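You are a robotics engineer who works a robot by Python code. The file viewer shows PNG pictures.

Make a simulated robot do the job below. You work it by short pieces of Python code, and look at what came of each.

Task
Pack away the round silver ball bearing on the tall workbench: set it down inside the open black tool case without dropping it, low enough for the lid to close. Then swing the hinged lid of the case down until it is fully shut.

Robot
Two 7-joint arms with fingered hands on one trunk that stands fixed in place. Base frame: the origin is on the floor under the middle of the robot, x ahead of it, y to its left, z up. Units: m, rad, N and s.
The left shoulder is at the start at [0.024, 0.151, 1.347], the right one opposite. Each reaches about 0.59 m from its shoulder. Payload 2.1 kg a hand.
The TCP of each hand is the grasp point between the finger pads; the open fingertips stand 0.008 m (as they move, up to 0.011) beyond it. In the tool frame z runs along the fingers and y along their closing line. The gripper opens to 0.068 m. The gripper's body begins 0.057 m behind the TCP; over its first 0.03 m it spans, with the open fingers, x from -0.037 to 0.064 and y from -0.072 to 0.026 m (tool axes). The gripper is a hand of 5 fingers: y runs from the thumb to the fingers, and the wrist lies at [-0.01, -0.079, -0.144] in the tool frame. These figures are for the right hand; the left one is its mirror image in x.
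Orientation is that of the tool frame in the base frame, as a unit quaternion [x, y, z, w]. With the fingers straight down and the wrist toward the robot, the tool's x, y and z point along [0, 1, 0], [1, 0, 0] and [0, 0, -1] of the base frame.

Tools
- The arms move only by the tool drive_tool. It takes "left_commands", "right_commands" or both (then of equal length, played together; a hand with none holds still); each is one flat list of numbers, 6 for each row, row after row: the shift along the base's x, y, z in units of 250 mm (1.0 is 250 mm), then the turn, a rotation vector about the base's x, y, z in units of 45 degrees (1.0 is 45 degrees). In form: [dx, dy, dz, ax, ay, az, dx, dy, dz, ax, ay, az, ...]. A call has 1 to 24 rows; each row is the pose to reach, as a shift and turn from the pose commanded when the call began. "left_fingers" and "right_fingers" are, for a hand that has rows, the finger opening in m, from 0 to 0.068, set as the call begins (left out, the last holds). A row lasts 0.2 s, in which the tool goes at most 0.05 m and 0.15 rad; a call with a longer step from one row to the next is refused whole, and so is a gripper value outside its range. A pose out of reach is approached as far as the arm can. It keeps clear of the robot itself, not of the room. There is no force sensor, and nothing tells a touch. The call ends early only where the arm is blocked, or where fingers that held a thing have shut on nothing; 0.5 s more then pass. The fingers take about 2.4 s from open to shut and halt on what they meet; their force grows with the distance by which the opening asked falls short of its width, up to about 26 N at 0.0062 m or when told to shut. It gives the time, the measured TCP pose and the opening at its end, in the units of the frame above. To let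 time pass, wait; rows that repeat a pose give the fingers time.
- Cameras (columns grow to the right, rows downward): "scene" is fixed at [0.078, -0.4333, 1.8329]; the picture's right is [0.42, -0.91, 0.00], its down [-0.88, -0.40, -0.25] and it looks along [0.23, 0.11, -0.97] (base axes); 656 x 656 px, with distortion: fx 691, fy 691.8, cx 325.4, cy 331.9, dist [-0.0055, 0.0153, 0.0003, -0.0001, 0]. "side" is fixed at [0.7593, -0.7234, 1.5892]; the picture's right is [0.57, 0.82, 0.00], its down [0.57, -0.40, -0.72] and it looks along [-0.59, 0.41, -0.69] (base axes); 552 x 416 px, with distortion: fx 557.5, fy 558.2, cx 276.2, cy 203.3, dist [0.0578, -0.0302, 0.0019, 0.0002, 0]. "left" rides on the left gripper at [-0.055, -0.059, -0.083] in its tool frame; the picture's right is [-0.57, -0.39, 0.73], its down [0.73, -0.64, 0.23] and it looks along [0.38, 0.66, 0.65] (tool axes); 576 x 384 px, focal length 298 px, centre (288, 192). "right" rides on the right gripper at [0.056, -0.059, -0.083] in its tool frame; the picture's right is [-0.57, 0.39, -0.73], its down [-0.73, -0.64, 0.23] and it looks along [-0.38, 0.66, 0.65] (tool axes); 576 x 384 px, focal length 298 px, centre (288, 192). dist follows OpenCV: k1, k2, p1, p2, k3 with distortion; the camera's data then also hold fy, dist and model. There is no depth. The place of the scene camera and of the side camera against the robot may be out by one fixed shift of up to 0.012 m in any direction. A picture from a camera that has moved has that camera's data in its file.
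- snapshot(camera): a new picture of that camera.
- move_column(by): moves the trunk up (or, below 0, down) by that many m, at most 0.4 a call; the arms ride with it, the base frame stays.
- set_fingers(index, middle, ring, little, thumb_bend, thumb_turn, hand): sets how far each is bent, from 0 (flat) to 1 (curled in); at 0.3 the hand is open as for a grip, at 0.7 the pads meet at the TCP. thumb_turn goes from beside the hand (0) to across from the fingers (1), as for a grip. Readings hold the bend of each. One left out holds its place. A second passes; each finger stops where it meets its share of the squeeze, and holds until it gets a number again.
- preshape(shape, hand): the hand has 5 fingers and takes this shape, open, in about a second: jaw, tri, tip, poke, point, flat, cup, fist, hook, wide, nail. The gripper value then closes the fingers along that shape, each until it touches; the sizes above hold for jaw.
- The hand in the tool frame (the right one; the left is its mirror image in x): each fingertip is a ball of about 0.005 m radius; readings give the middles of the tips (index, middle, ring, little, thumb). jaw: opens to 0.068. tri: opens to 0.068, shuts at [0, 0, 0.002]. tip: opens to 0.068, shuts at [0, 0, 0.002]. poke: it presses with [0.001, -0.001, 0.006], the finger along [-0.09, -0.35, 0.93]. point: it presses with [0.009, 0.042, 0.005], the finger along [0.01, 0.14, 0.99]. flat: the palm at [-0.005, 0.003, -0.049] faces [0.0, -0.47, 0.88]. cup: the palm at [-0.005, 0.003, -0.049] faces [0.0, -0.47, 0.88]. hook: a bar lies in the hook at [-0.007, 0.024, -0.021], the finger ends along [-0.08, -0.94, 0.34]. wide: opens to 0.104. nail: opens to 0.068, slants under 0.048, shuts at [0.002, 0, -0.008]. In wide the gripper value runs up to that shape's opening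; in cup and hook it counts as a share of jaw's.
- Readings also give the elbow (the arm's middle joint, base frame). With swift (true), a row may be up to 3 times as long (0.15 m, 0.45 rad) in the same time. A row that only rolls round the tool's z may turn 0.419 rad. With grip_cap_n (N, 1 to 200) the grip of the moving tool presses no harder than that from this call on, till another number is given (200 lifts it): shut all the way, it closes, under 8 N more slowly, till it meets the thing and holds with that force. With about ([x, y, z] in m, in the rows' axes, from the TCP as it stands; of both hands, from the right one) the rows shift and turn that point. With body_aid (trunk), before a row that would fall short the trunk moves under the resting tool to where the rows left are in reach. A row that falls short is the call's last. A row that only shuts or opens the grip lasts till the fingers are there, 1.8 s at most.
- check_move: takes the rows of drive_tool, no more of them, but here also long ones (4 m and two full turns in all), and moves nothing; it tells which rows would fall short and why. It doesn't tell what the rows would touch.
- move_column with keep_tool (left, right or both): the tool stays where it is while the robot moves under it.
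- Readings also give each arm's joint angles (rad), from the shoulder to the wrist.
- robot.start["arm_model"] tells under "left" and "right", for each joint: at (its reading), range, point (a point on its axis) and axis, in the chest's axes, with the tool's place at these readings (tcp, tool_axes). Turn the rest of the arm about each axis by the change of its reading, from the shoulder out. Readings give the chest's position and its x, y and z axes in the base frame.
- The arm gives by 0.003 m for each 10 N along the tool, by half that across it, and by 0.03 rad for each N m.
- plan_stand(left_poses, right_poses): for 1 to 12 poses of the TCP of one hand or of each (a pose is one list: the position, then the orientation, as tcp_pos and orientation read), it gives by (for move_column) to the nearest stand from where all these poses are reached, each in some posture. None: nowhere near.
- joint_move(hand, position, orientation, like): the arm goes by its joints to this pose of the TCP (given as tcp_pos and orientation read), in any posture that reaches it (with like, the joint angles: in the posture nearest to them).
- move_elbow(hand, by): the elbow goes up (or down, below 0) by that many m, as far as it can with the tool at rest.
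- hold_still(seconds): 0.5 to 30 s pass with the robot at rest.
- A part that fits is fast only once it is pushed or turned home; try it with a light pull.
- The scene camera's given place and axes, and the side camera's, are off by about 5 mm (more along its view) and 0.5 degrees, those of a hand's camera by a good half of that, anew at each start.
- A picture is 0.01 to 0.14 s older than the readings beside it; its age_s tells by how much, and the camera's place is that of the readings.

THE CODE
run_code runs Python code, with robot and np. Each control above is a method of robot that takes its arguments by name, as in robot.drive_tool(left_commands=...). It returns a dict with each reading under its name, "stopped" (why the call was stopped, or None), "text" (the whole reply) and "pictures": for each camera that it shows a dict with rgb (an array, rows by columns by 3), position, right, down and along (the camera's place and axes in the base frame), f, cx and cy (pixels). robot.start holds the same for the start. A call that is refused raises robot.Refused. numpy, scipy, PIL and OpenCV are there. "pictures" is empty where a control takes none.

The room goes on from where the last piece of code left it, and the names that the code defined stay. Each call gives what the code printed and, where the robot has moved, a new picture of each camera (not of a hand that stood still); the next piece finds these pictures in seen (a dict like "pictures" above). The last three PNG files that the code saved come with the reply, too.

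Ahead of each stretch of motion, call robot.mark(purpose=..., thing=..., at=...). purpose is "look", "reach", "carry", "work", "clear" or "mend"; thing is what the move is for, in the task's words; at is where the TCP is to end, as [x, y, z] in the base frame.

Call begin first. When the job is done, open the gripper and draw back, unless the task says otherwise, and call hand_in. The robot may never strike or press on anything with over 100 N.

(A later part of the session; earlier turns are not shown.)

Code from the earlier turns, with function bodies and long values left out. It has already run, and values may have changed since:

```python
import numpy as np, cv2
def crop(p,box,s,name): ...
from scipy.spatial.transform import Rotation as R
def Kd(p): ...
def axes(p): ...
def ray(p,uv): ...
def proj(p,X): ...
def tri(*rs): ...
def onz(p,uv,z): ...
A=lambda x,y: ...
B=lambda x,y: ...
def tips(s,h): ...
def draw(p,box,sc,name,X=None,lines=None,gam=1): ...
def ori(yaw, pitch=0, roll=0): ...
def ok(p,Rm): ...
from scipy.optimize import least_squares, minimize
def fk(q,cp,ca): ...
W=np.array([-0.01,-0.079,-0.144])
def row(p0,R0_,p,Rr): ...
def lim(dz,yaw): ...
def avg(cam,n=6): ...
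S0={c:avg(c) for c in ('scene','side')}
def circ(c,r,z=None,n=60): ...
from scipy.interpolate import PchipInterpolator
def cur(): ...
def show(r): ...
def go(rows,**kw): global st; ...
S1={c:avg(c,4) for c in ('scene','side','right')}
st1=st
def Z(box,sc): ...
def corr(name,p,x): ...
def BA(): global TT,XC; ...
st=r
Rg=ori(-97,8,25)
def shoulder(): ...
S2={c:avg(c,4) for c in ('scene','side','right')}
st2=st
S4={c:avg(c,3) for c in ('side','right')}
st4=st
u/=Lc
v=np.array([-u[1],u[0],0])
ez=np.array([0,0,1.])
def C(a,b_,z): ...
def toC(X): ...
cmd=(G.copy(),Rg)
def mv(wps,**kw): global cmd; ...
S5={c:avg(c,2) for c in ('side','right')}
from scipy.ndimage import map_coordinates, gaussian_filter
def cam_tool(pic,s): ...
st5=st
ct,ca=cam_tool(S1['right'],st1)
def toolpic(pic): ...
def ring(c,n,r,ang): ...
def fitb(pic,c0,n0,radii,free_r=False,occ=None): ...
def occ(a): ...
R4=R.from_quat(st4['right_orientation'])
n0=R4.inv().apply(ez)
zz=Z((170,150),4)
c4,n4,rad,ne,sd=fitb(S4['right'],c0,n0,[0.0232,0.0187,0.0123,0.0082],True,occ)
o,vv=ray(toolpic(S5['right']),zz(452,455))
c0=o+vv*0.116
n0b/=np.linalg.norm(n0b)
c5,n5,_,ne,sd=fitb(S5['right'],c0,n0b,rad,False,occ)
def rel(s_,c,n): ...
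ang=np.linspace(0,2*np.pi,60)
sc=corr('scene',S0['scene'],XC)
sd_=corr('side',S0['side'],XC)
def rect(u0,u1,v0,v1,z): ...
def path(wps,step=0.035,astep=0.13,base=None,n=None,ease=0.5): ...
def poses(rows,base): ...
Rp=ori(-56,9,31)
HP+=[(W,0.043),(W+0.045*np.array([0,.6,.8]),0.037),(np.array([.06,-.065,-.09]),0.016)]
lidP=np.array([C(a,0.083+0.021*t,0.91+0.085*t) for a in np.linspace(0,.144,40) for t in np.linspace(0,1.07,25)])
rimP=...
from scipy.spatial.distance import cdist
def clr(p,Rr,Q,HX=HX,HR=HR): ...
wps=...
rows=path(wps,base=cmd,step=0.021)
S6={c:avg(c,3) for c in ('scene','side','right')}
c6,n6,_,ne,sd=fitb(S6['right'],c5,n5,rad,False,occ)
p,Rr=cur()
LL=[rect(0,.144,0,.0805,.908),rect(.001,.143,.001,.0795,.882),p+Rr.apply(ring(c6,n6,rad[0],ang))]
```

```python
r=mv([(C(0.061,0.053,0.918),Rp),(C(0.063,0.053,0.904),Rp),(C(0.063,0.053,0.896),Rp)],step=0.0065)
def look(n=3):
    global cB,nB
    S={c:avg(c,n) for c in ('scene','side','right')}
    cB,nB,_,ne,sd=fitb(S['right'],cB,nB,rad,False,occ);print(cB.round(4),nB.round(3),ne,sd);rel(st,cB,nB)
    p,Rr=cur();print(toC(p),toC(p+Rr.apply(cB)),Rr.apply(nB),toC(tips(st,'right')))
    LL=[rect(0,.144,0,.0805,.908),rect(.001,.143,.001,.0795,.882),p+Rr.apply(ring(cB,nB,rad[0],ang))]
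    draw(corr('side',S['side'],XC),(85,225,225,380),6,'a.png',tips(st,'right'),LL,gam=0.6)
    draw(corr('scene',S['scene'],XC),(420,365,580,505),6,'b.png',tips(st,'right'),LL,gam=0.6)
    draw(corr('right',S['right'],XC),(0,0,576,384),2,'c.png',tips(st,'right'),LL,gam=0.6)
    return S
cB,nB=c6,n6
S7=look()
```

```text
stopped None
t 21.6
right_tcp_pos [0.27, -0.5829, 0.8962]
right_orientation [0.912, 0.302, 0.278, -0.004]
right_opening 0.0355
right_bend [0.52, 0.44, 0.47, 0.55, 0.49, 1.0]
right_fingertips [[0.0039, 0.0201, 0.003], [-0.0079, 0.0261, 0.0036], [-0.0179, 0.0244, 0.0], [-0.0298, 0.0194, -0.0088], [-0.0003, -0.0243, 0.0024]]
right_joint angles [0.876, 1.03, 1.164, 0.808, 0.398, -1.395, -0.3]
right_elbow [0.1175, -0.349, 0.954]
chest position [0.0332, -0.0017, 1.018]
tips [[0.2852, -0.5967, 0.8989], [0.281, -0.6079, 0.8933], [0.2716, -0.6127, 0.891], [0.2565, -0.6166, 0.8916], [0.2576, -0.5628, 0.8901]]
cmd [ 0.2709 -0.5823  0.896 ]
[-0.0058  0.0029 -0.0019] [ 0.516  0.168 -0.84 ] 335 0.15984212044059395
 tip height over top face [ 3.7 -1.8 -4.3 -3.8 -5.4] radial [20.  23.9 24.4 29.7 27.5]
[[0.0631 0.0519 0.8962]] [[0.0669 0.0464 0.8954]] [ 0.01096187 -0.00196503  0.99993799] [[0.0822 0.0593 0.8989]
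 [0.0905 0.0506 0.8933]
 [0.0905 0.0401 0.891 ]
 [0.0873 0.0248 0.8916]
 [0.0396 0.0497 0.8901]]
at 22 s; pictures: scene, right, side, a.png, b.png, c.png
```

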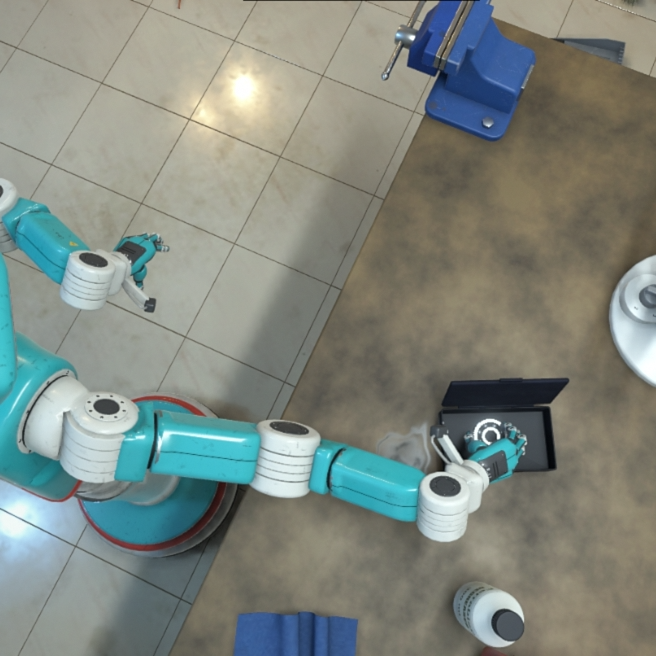

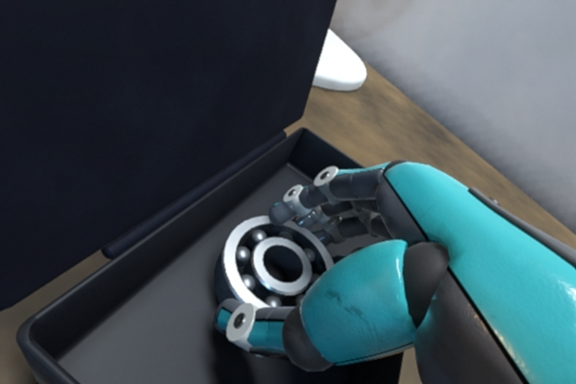

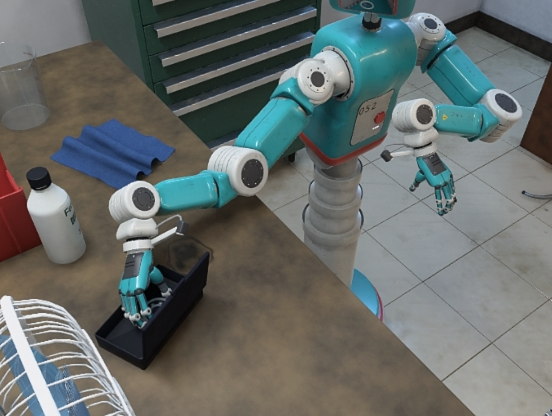

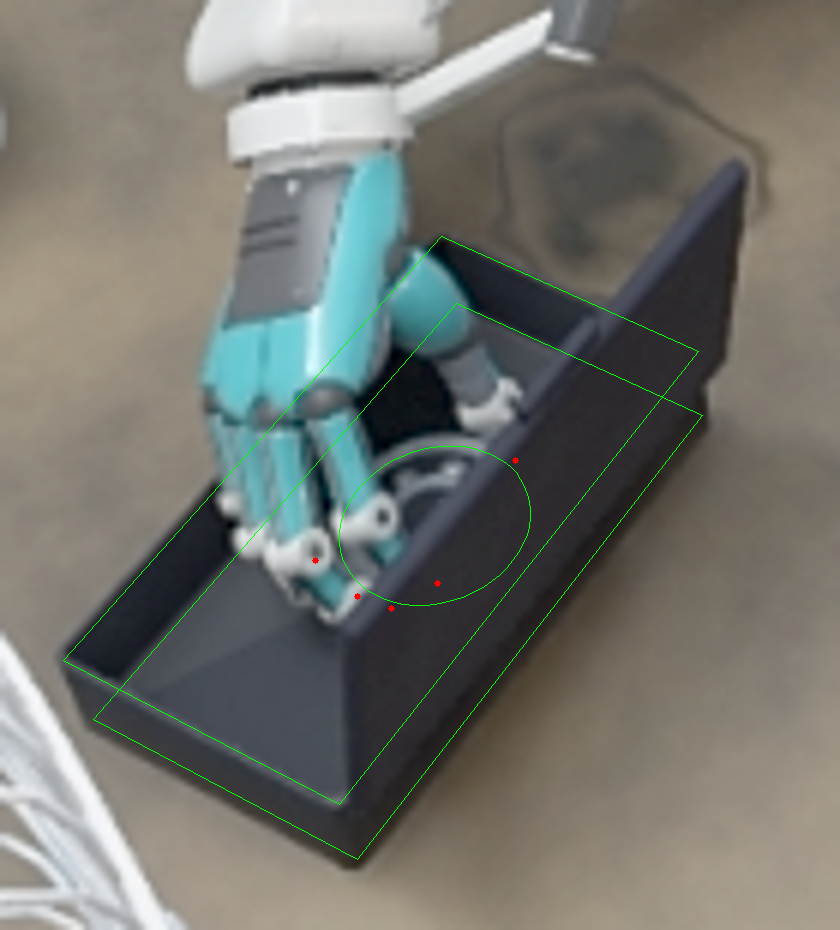

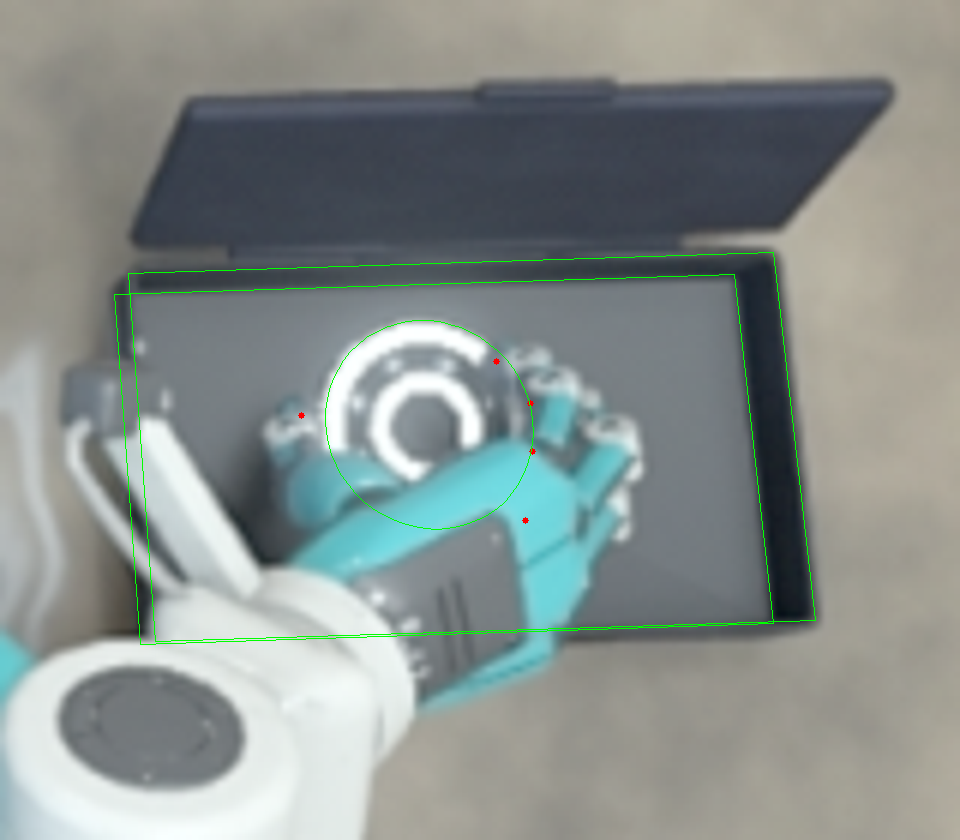

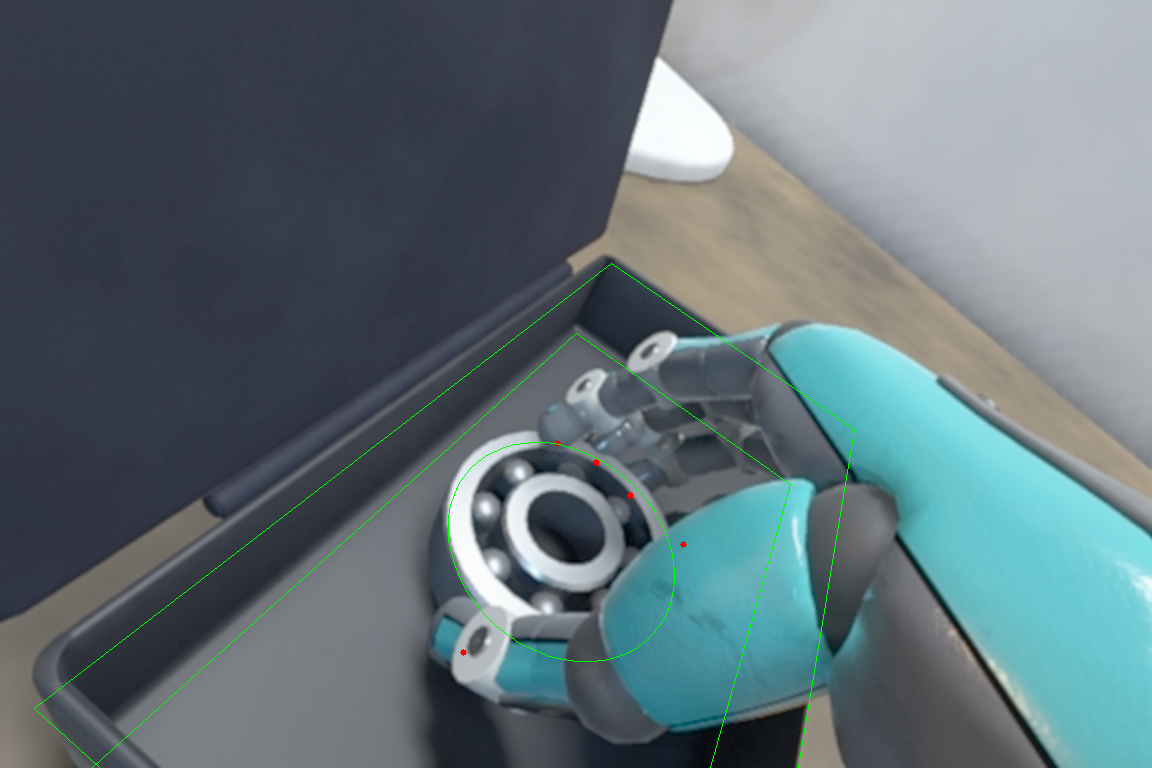

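```python
robot.mark(purpose='clear',thing='ball bearing',at=[float(x) for x in C(0.058,0.053,0.94)])
tgt=C(0.058,0.053,0.94)
r=go([0.]*6,right_fingers=0.058)
if r['right_opening']>0.052:
    r=mv([(C(0.063,0.053,0.915),Rp),(tgt,Rp)],step=0.012)
HV,HZ=0.084,0.9105
def dl(th): t=np.radians(th);return -v*np.cos(t)+ez*np.sin(t)
def nl(th): t=np.radians(th);return v*np.sin(t)+ez*np.cos(t)
def lidpt(a,r_,th,h=0): return C(a,HV,HZ)+r_*dl(th)+h*nl(th)
def lidrect(th,h=0): return np.array([lidpt(a,r_,th,h) for a,r_ in ((-.001,.002),(.146,.002),(.146,.086),(-.001,.086),(-.001,.002))])
def look2(th,n=2):
    S={c:avg(c,n) for c in ('scene','side','right')}
    print(toC(cur()[0]),toC(tips(st,'right')))
    LL=[rect(0,.144,0,.0805,.908),lidrect(th)]
    draw(corr('side',S['side'],XC),(85,205,245,380),6,'a.png',tips(st,'right'),LL,gam=0.6)
    draw(corr('scene',S['scene'],XC),(420,345,590,495),6,'b.png',tips(st,'right'),LL,gam=0.6)
    draw(corr('right',S['right'],XC),(0,0,576,384),2,'c.png',tips(st,'right'),LL,gam=0.6)
    return S
S8=look2(102.5)
```

```text
stopped None
t 22.8
right_tcp_pos [0.2708, -0.5816, 0.8959]
right_orientation [0.912, 0.302, 0.277, -0.005]
right_opening 0.0571
right_bend [0.35, 0.35, 0.35, 0.36, 0.37, 0.98]
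right_fingertips [[0.0043, 0.0337, 0.0036], [-0.0067, 0.0338, 0.0035], [-0.0181, 0.0337, -0.0005], [-0.0296, 0.0338, -0.011], [-0.0006, -0.0349, 0.0024]]
right_joint angles [0.876, 1.03, 1.162, 0.808, 0.398, -1.395, -0.298]
right_elbow [0.1175, -0.349, 0.954]
chest position [0.0335, -0.0019, 1.018]
tips [[0.2941, -0.6062, 0.9004], [0.2868, -0.6123, 0.8949], [0.2772, -0.6192, 0.8925], [0.2643, -0.6274, 0.8955], [0.2523, -0.553, 0.888]]
stopped None
t 24.0
right_tcp_pos [0.267, -0.5801, 0.9407]
right_orientation [0.912, 0.302, 0.277, -0.005]
right_opening 0.057
right_bend [0.36, 0.35, 0.35, 0.36, 0.37, 0.98]
right_fingertips [[0.0043, 0.0337, 0.0036], [-0.0067, 0.0338, 0.0035], [-0.0181, 0.0337, -0.0005], [-0.0296, 0.0338, -0.011], [-0.0006, -0.0349, 0.0024]]
right_joint angles [0.988, 1.094, 1.021, 0.857, 0.401, -1.496, -0.206]
right_elbow [0.1162, -0.3556, 0.9715]
chest position [0.0335, -0.002, 1.018]
tips [[0.2903, -0.6047, 0.9452], [0.283, -0.6108, 0.9397], [0.2734, -0.6177, 0.9373], [0.2605, -0.6259, 0.9403], [0.2485, -0.5515, 0.9328]]
cmd [ 0.2687 -0.5778  0.94  ]
[[0.0593 0.0504 0.9407]] [[0.0917 0.0604 0.9452]
 [0.0939 0.0511 0.9397]
 [0.0958 0.0394 0.9373]
 [0.0974 0.0242 0.9403]
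 [0.0254 0.0466 0.9328]]
at 24 s; pictures: scene, right, side, a.png, b.png, c.png
```

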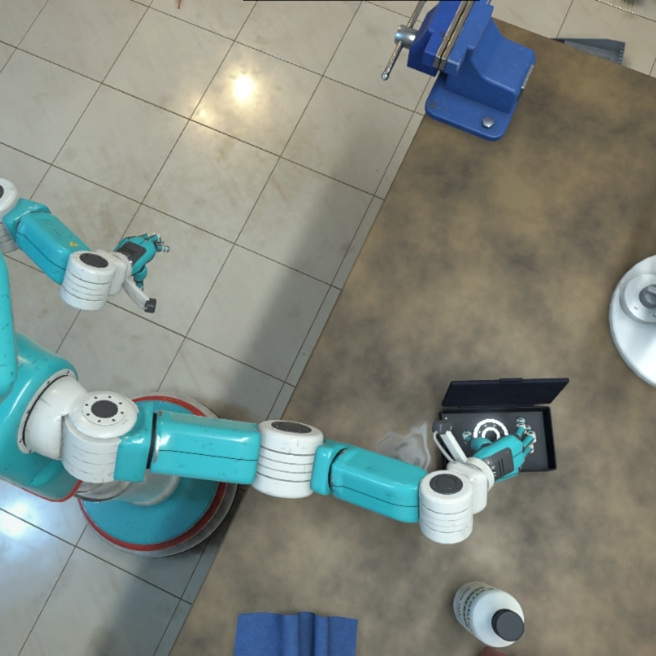

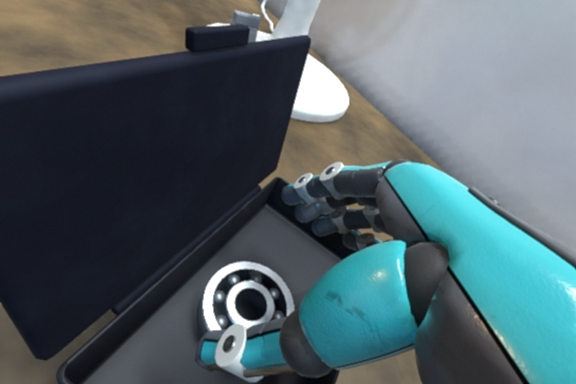

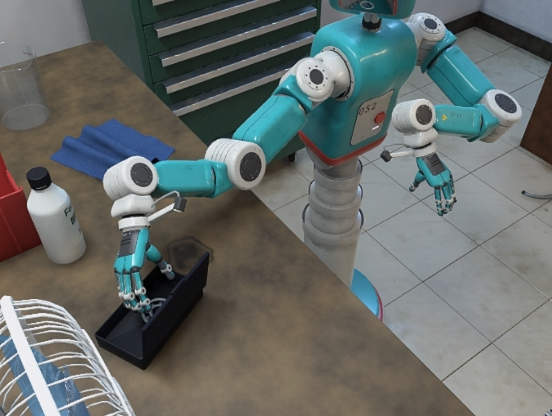

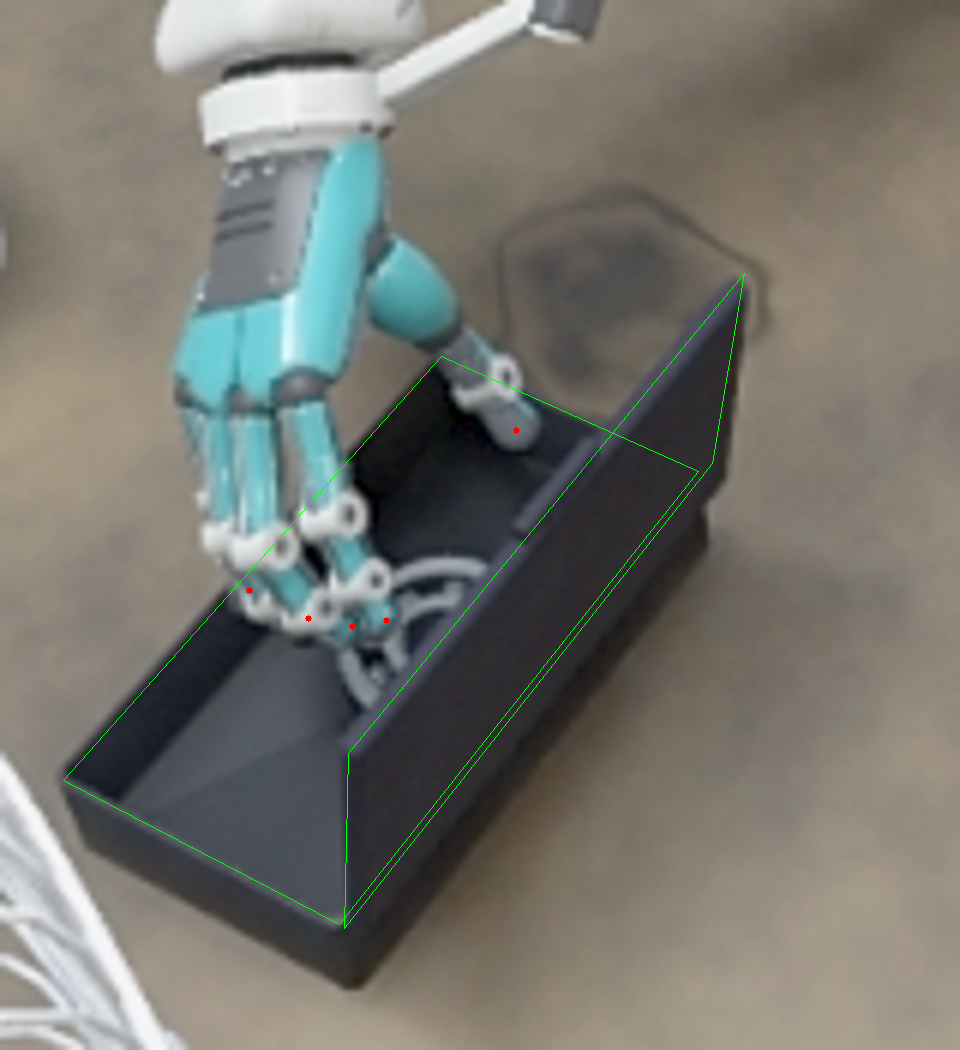

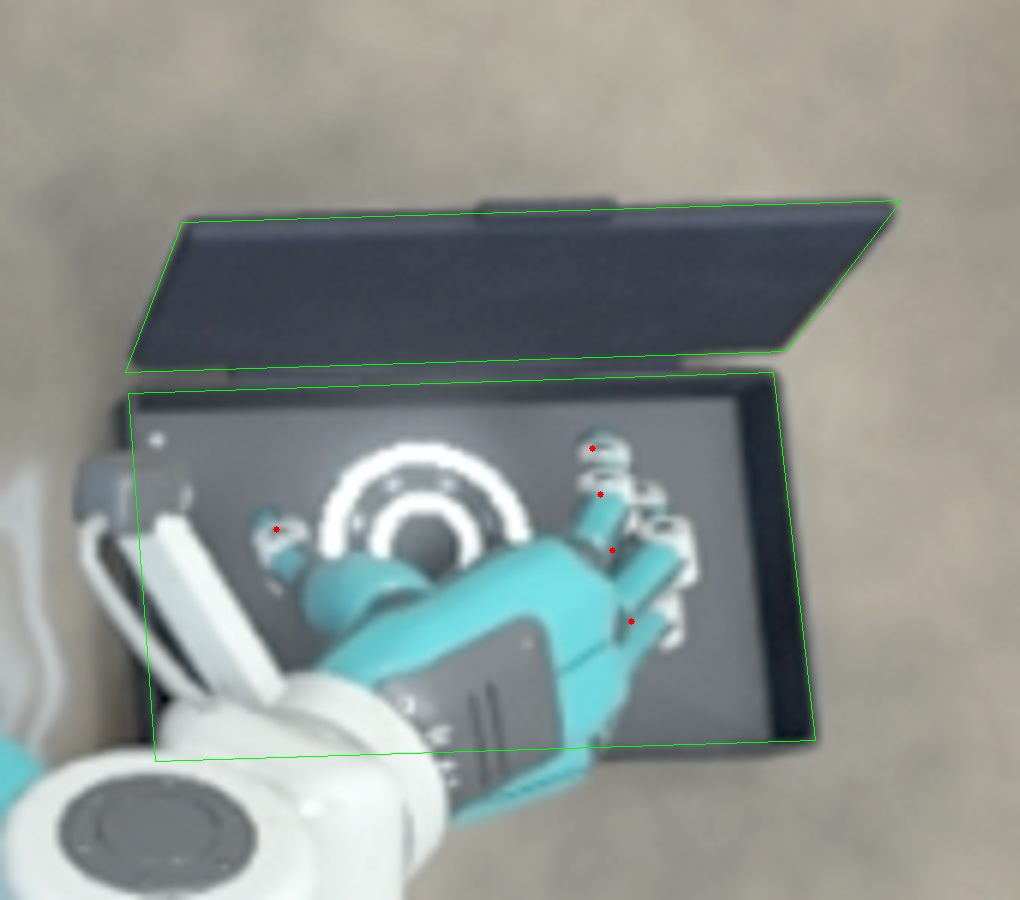

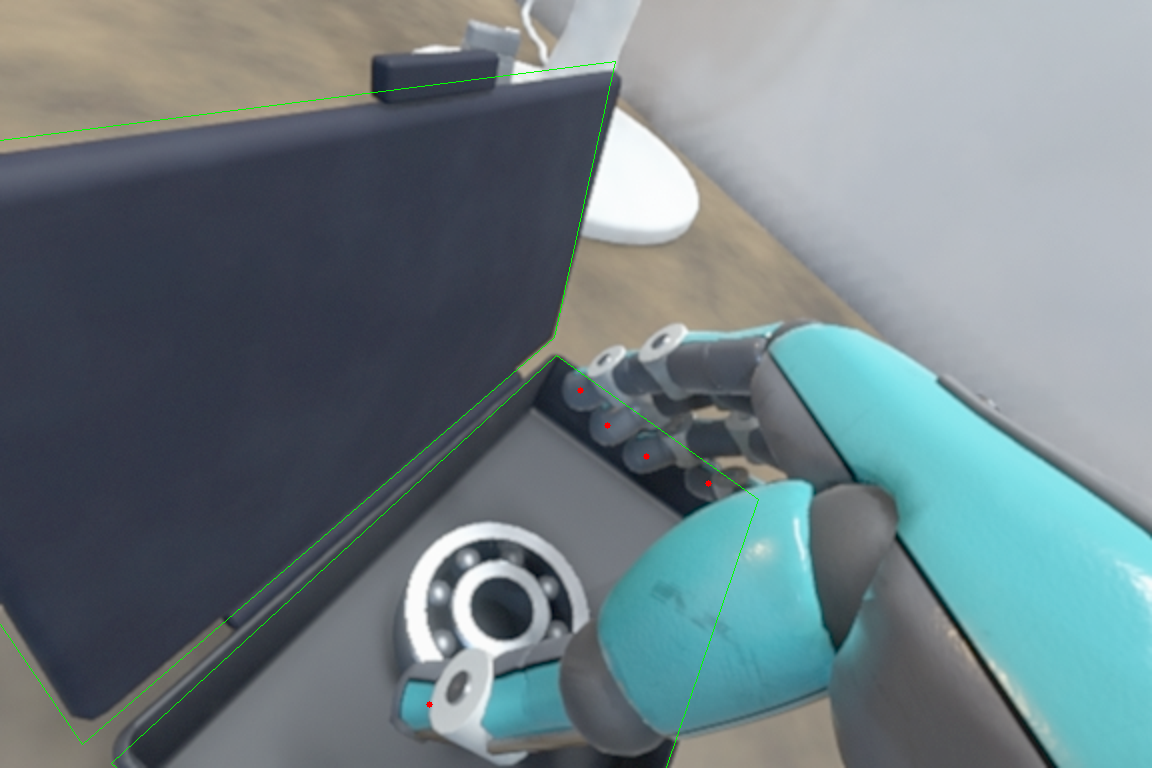

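```python
def lidori(th):
    s=np.clip((102.5-th)/(102.5-15),0,1)
    return R.from_rotvec(u*np.radians(-6+43*s))*ori(-147-3*s,0,28-12*s)
def lidpose(th,rho=0.071,h=0,a=0.038):
    Rr=lidori(th);return lidpt(a,rho,th,h)-Rr.apply([0,0,0.003]),Rr
def hand(w):
    y=w/2+0.005
    H=[([.004,y,.003],.005),([-.007,y,.003],.005),([-.018,y,0],.005),([-.029,y,-.009],.005),([0,-y,.002],.0055)]
    yd=0.021+0.5*(y-0.005)*1.1
    H+=[([x,yd,z_],.007) for x,z_ in ((.005,-.007),(-.007,-.006),(-.019,-.009),(-.03,-.018))]
    H+=[([x,yd+.007,z_],.007) for x,z_ in ((.007,-.024),(-.007,-.022),(-.02,-.025),(-.031,-.033))]
    H+=[([-.031,.015,-.057],.007),([-.031,-.01,-.075],.007),([0,-y-.003,-.01],.007),([.003,-.024,-.04],.014),(W,0.043),(W+0.045*np.array([0,.6,.8]),0.037),([.06,-.065,-.09],0.016)]
    return np.array([h[0] for h in H]),np.array([h[1] for h in H])
pre=lidpose(102.5,0.113)
wps1=[(C(0.046,0.054,0.99),ori(-72,7,30)),(C(0.037,0.068,1.024),ori(-108,6,29)),(C(0.036,0.10,1.032),ori(-140,6,28)),pre,lidpose(102.5)]
rows=path(wps1,base=cmd,step=0.018,astep=0.11,ease=0.25)
pp=poses(rows,cmd)
for i,(p_,R_) in enumerate(pp):
    hx,hr=hand(max(0.024,0.057-0.005*i))
    print(toC(p_)[0],round(np.linalg.norm(p_+R_.apply(W)-shoulder()),3),clr(p_,R_,lidP,hx,hr),round((R_*(pp[i-1][1] if i else cmd[1]).inv()).magnitude(),3))
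print(robot.check_move(right_commands=rows)['text'])
hx,hr=hand(0.024)
for th in (102.5,90,75,60,45,30,22,15):
    p_,R_=lidpose(th);Xh=p_+R_.apply(hx)-C(0,HV,HZ)
    print(th,round(np.linalg.norm(p_+R_.apply(W)-shoulder()),3),'r',(Xh[:5]@dl(th)*1e3).round(),'h',(Xh[:9]@nl(th)*1e3).round(),clr(p_,R_,rimP,hx,hr))
allw=wps1+[lidpose(t) for t in (90,75,60,45,30,15)]+[lidpose(13,0.086),lidpose(0,0.086,-0.002)]
print(robot.check_move(right_commands=[float(x) for w in allw for x in row(cmd[0],cmd[1],*w)])['text'])
print(toC(allw[-1][0]+allw[-1][1].apply(hx[:13])))
```

```text
[0.0544 0.0528 0.9552] 0.398 (np.float64(0.0294), 0) 0.07
[0.051  0.0529 0.97  ] 0.39 (np.float64(0.0349), 0) 0.074
[0.0479 0.0533 0.9831] 0.383 (np.float64(0.0362), 4) 0.08
[0.0452 0.0544 0.9926] 0.376 (np.float64(0.0356), 4) 0.09
[0.0431 0.056  1.0007] 0.369 (np.float64(0.0343), 4) 0.101
[0.0413 0.0582 1.0082] 0.364 (np.float64(0.0327), 4) 0.113
[0.0398 0.0609 1.0148] 0.36 (np.float64(0.0307), 4) 0.123
[0.0385 0.0642 1.0202] 0.359 (np.float64(0.0288), 4) 0.13
[0.037  0.0679 1.024 ] 0.361 (np.float64(0.0263), 4) 0.132
[0.0359 0.0731 1.0268] 0.365 (np.float64(0.0236), 4) 0.13
[0.0355 0.0801 1.0292] 0.373 (np.float64(0.0214), 4) 0.127
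[0.0356 0.0879 1.0309] 0.384 (np.float64(0.021), 4) 0.122
[0.0358 0.0954 1.0318] 0.396 (np.float64(0.0226), 4) 0.114
[0.0362 0.1028 1.031 ] 0.409 (np.float64(0.0245), 4) 0.112
[0.0366 0.1086 1.0228] 0.418 (np.float64(0.0175), 2) 0.081
[0.0367 0.1081 1.0121] 0.415 (np.float64(0.0119), 1) 0.0
[0.0367 0.1055 0.9986] 0.411 (np.float64(0.0105), 0) 0.0
[0.0366 0.0995 0.9825] 0.405 (np.float64(0.0096), 15) 0.0
every row is in reach
right fingertips at the last pose, as now bent (base frame): [[0.275, -0.56, 0.985], [0.269, -0.552, 0.98], [0.263, -0.543, 0.978], [0.255, -0.531, 0.983], [0.33, -0.52, 0.977]]
102.5 0.405 r [71. 66. 63. 66. 74.] h [-17. -17. -18. -20.  17. -29. -29. -30. -32.] (np.float64(0.062), 2)
90 0.403 r [73. 68. 66. 69. 72.] h [-17. -18. -19. -20.  17. -27. -29. -30. -31.] (np.float64(0.0635), 2)
75 0.403 r [75. 70. 69. 73. 70.] h [-16. -18. -19. -20.  17. -26. -28. -29. -30.] (np.float64(0.0612), 2)
60 0.403 r [77. 73. 72. 76. 67.] h [-16. -18. -19. -19.  17. -24. -26. -27. -27.] (np.float64(0.0528), 2)
45 0.406 r [79. 76. 75. 80. 65.] h [-15. -17. -18. -17.  16. -21. -24. -25. -24.] (np.float64(0.0381), 7)
30 0.409 r [81. 78. 78. 83. 63.] h [-14. -16. -17. -15.  15. -18. -21. -22. -20.] (np.float64(0.0213), 2)
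22 0.412 r [81. 79. 79. 84. 62.] h [-13. -16. -16. -14.  15. -16. -20. -21. -18.] (np.float64(0.0113), 2)
15 0.415 r [82. 80. 80. 85. 61.] h [-13. -15. -16. -13.  14. -15. -18. -19. -16.] (np.float64(0.0023), 2)
every row is in reach
right fingertips at the last pose, as now bent (base frame): [[0.188, -0.602, 0.889], [0.185, -0.592, 0.886], [0.179, -0.582, 0.886], [0.168, -0.572, 0.891], [0.234, -0.57, 0.93]]
[[ 4.290e-02 -1.600e-02  8.993e-01]
 [ 3.230e-02 -1.470e-02  8.965e-01]
 [ 2.090e-02 -1.520e-02  8.960e-01]
 [ 7.900e-03 -1.920e-02  9.000e-01]
 [ 3.670e-02  1.100e-02  9.195e-01]
 [ 4.170e-02 -3.050e-02  9.008e-01]
 [ 3.050e-02 -2.850e-02  8.969e-01]
 [ 1.820e-02 -2.880e-02  8.962e-01]
 [ 5.100e-03 -3.290e-02  9.002e-01]
 [ 3.940e-02 -4.640e-02  9.100e-01]
 [ 2.650e-02 -4.360e-02  9.049e-01]
 [ 1.320e-02 -4.380e-02  9.038e-01]
 [ 5.000e-04 -4.720e-02  9.071e-01]]
at 24 s; pictures: scene, side
```

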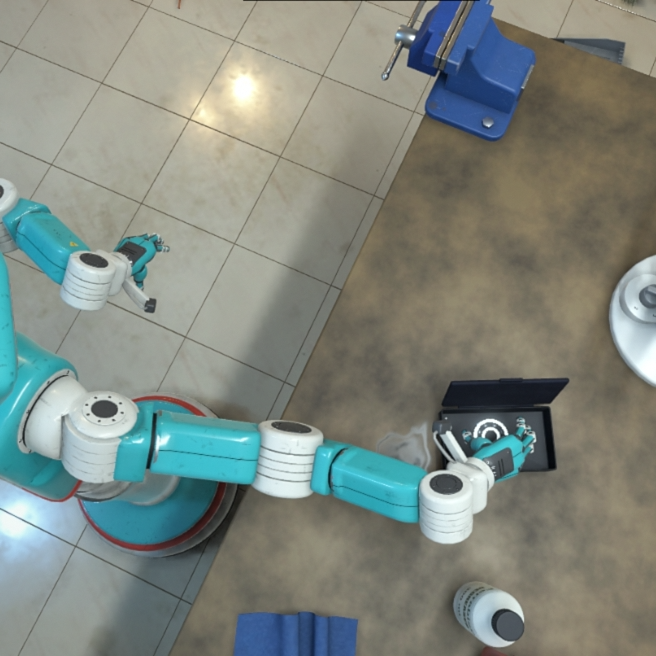

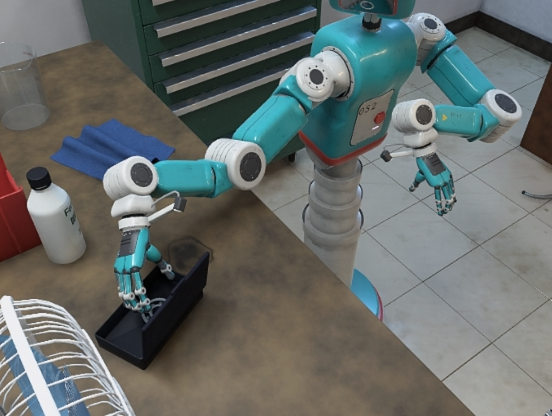

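```python
pre=lidpose(102.5,0.111,a=0.033)
wps1=[(C(0.048,0.054,0.99),ori(-72,7,30)),(C(0.040,0.068,1.023),ori(-108,6,29)),(C(0.032,0.10,1.030),ori(-140,6,28)),pre,lidpose(102.5,0.09,a=0.036),lidpose(102.5)]
robot.mark(purpose='reach',thing='lid of the tool case',at=[float(x) for x in wps1[-1][0]])
r=mv(wps1,step=0.016,astep=0.115,right_fingers=0.024,n=22)
S9=look2(102.5)
```

```text
stopped None
t 28.8
right_tcp_pos [0.3011, -0.5361, 0.9835]
right_orientation [0.86, -0.45, 0.185, 0.157]
right_opening 0.0233
right_bend [0.56, 0.56, 0.55, 0.56, 0.55, 1.0]
right_fingertips [[0.004, 0.0175, 0.0038], [-0.0067, 0.0168, 0.002], [-0.0169, 0.0182, 0.0016], [-0.0279, 0.0181, -0.0081], [0.0001, -0.017, 0.002]]
right_joint angles [1.386, 0.794, 0.101, 0.909, -0.738, -1.859, 1.562]
right_elbow [0.2004, -0.3079, 0.9935]
chest position [0.0339, -0.0028, 1.0177]
tips [[0.2893, -0.5502, 0.9838], [0.284, -0.5414, 0.9804], [0.2773, -0.5347, 0.9762], [0.2699, -0.5225, 0.9797], [0.3156, -0.5278, 0.98]]
cmd [ 0.3008 -0.5379  0.9825]
[[0.0351 0.1006 0.9835]] [[0.0425 0.0838 0.9838]
 [0.0322 0.0829 0.9804]
 [0.0232 0.08   0.9762]
 [0.009  0.0787 0.9797]
 [0.0341 0.1173 0.98  ]]
at 29 s; pictures: scene, right, side, a.png, b.png, c.png
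```

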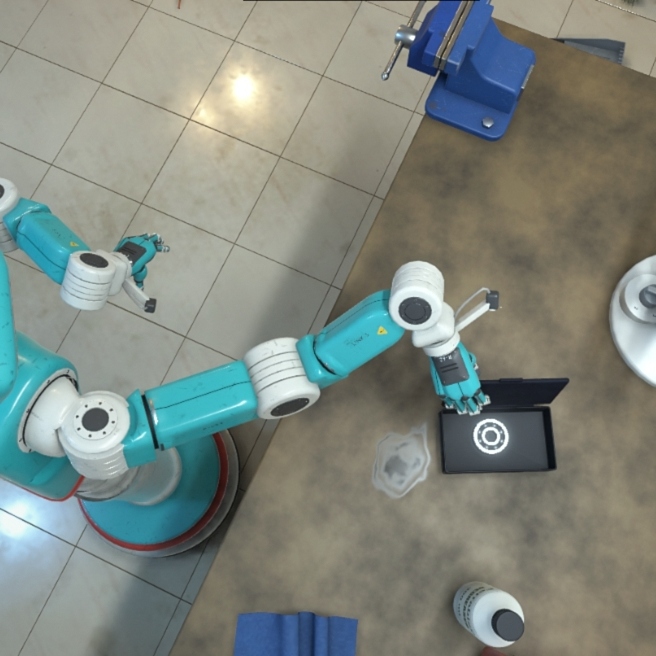

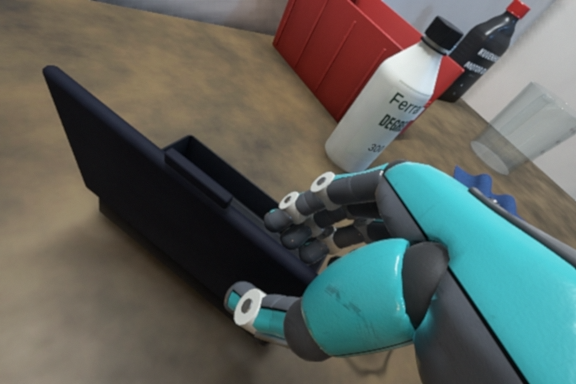

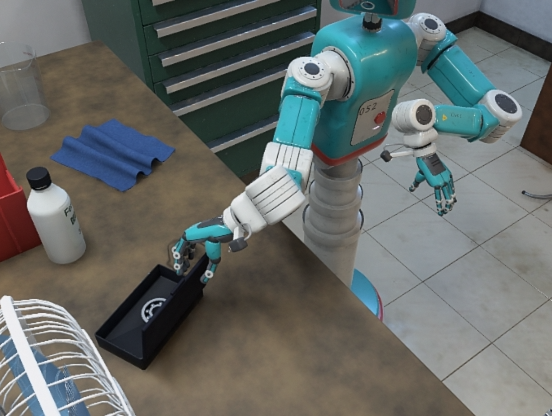

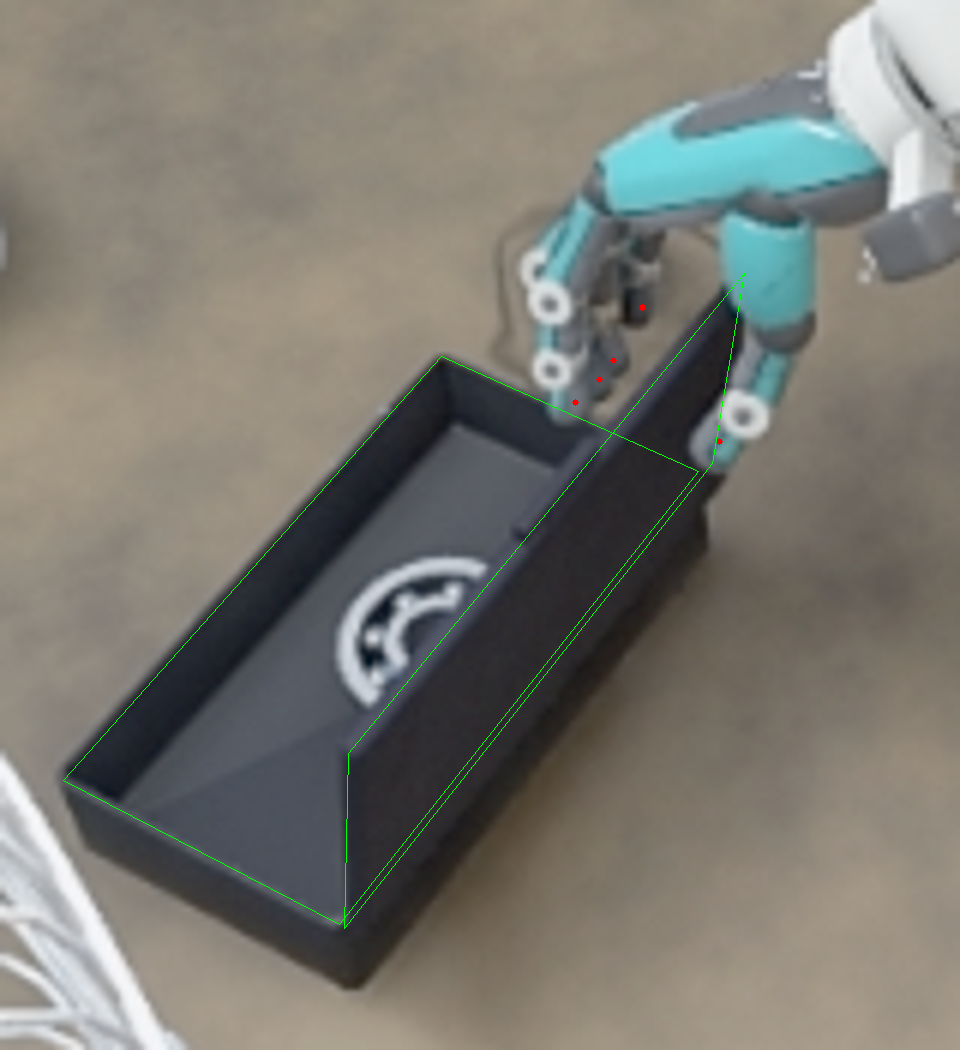

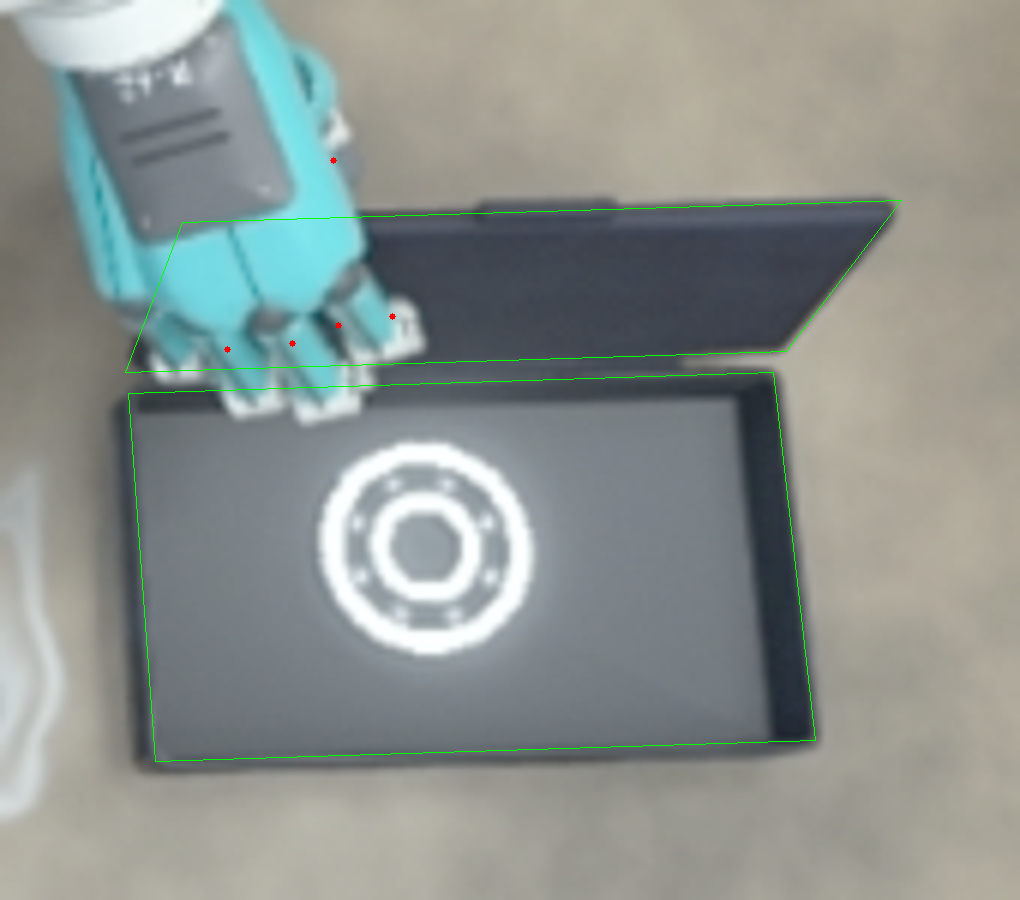

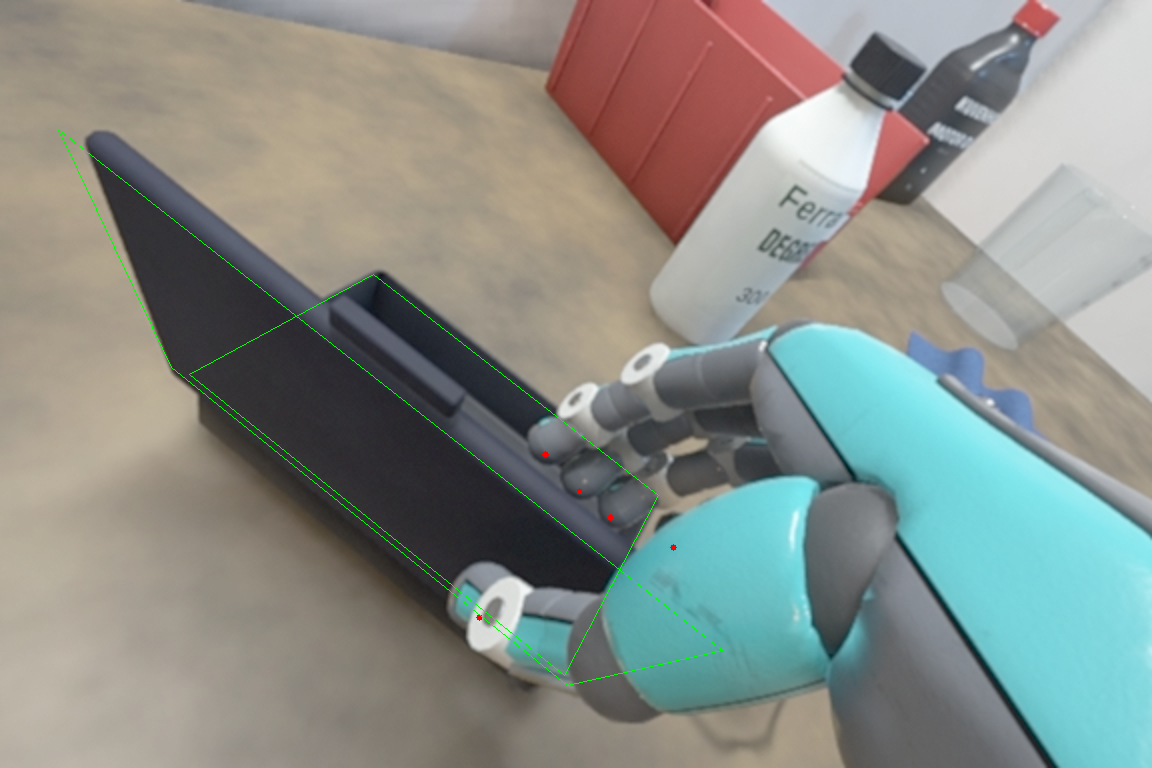

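```python
robot.mark(purpose='work',thing='lid of the tool case',at=[float(x) for x in lidpose(0,0.086,-0.002)[0]])
r=mv([lidpose(t) for t in (94,86,78,70,62,54,46,38)],n=12)
S10=look2(38)
```

```text
stopped None
t 31.7
right_tcp_pos [0.2369, -0.5704, 0.9573]
right_orientation [0.814, -0.506, 0.265, -0.101]
right_opening 0.0239
right_bend [0.56, 0.56, 0.55, 0.56, 0.55, 1.0]
right_fingertips [[0.004, 0.0175, 0.0038], [-0.0067, 0.0168, 0.002], [-0.0169, 0.0182, 0.0016], [-0.0279, 0.0181, -0.0081], [-0.0001, -0.0178, 0.0015]]
right_joint angles [1.414, 1.012, 0.517, 0.848, -0.483, -1.88, 1.438]
right_elbow [0.1562, -0.3442, 1.0076]
chest position [0.0338, -0.0025, 1.018]
tips [[0.2268, -0.5825, 0.9479], [0.2227, -0.5726, 0.9461], [0.2179, -0.5642, 0.9425], [0.2089, -0.5535, 0.9471], [0.2514, -0.5622, 0.9637]]
cmd [ 0.2359 -0.5707  0.9567]
[[0.0372 0.0278 0.9573]] [[0.0435 0.0134 0.9479]
 [0.0328 0.0141 0.9461]
 [0.0232 0.0135 0.9425]
 [0.0096 0.0103 0.9471]
 [0.0363 0.0445 0.9637]]
at 32 s; pictures: scene, right, side, a.png, b.png, c.png
```

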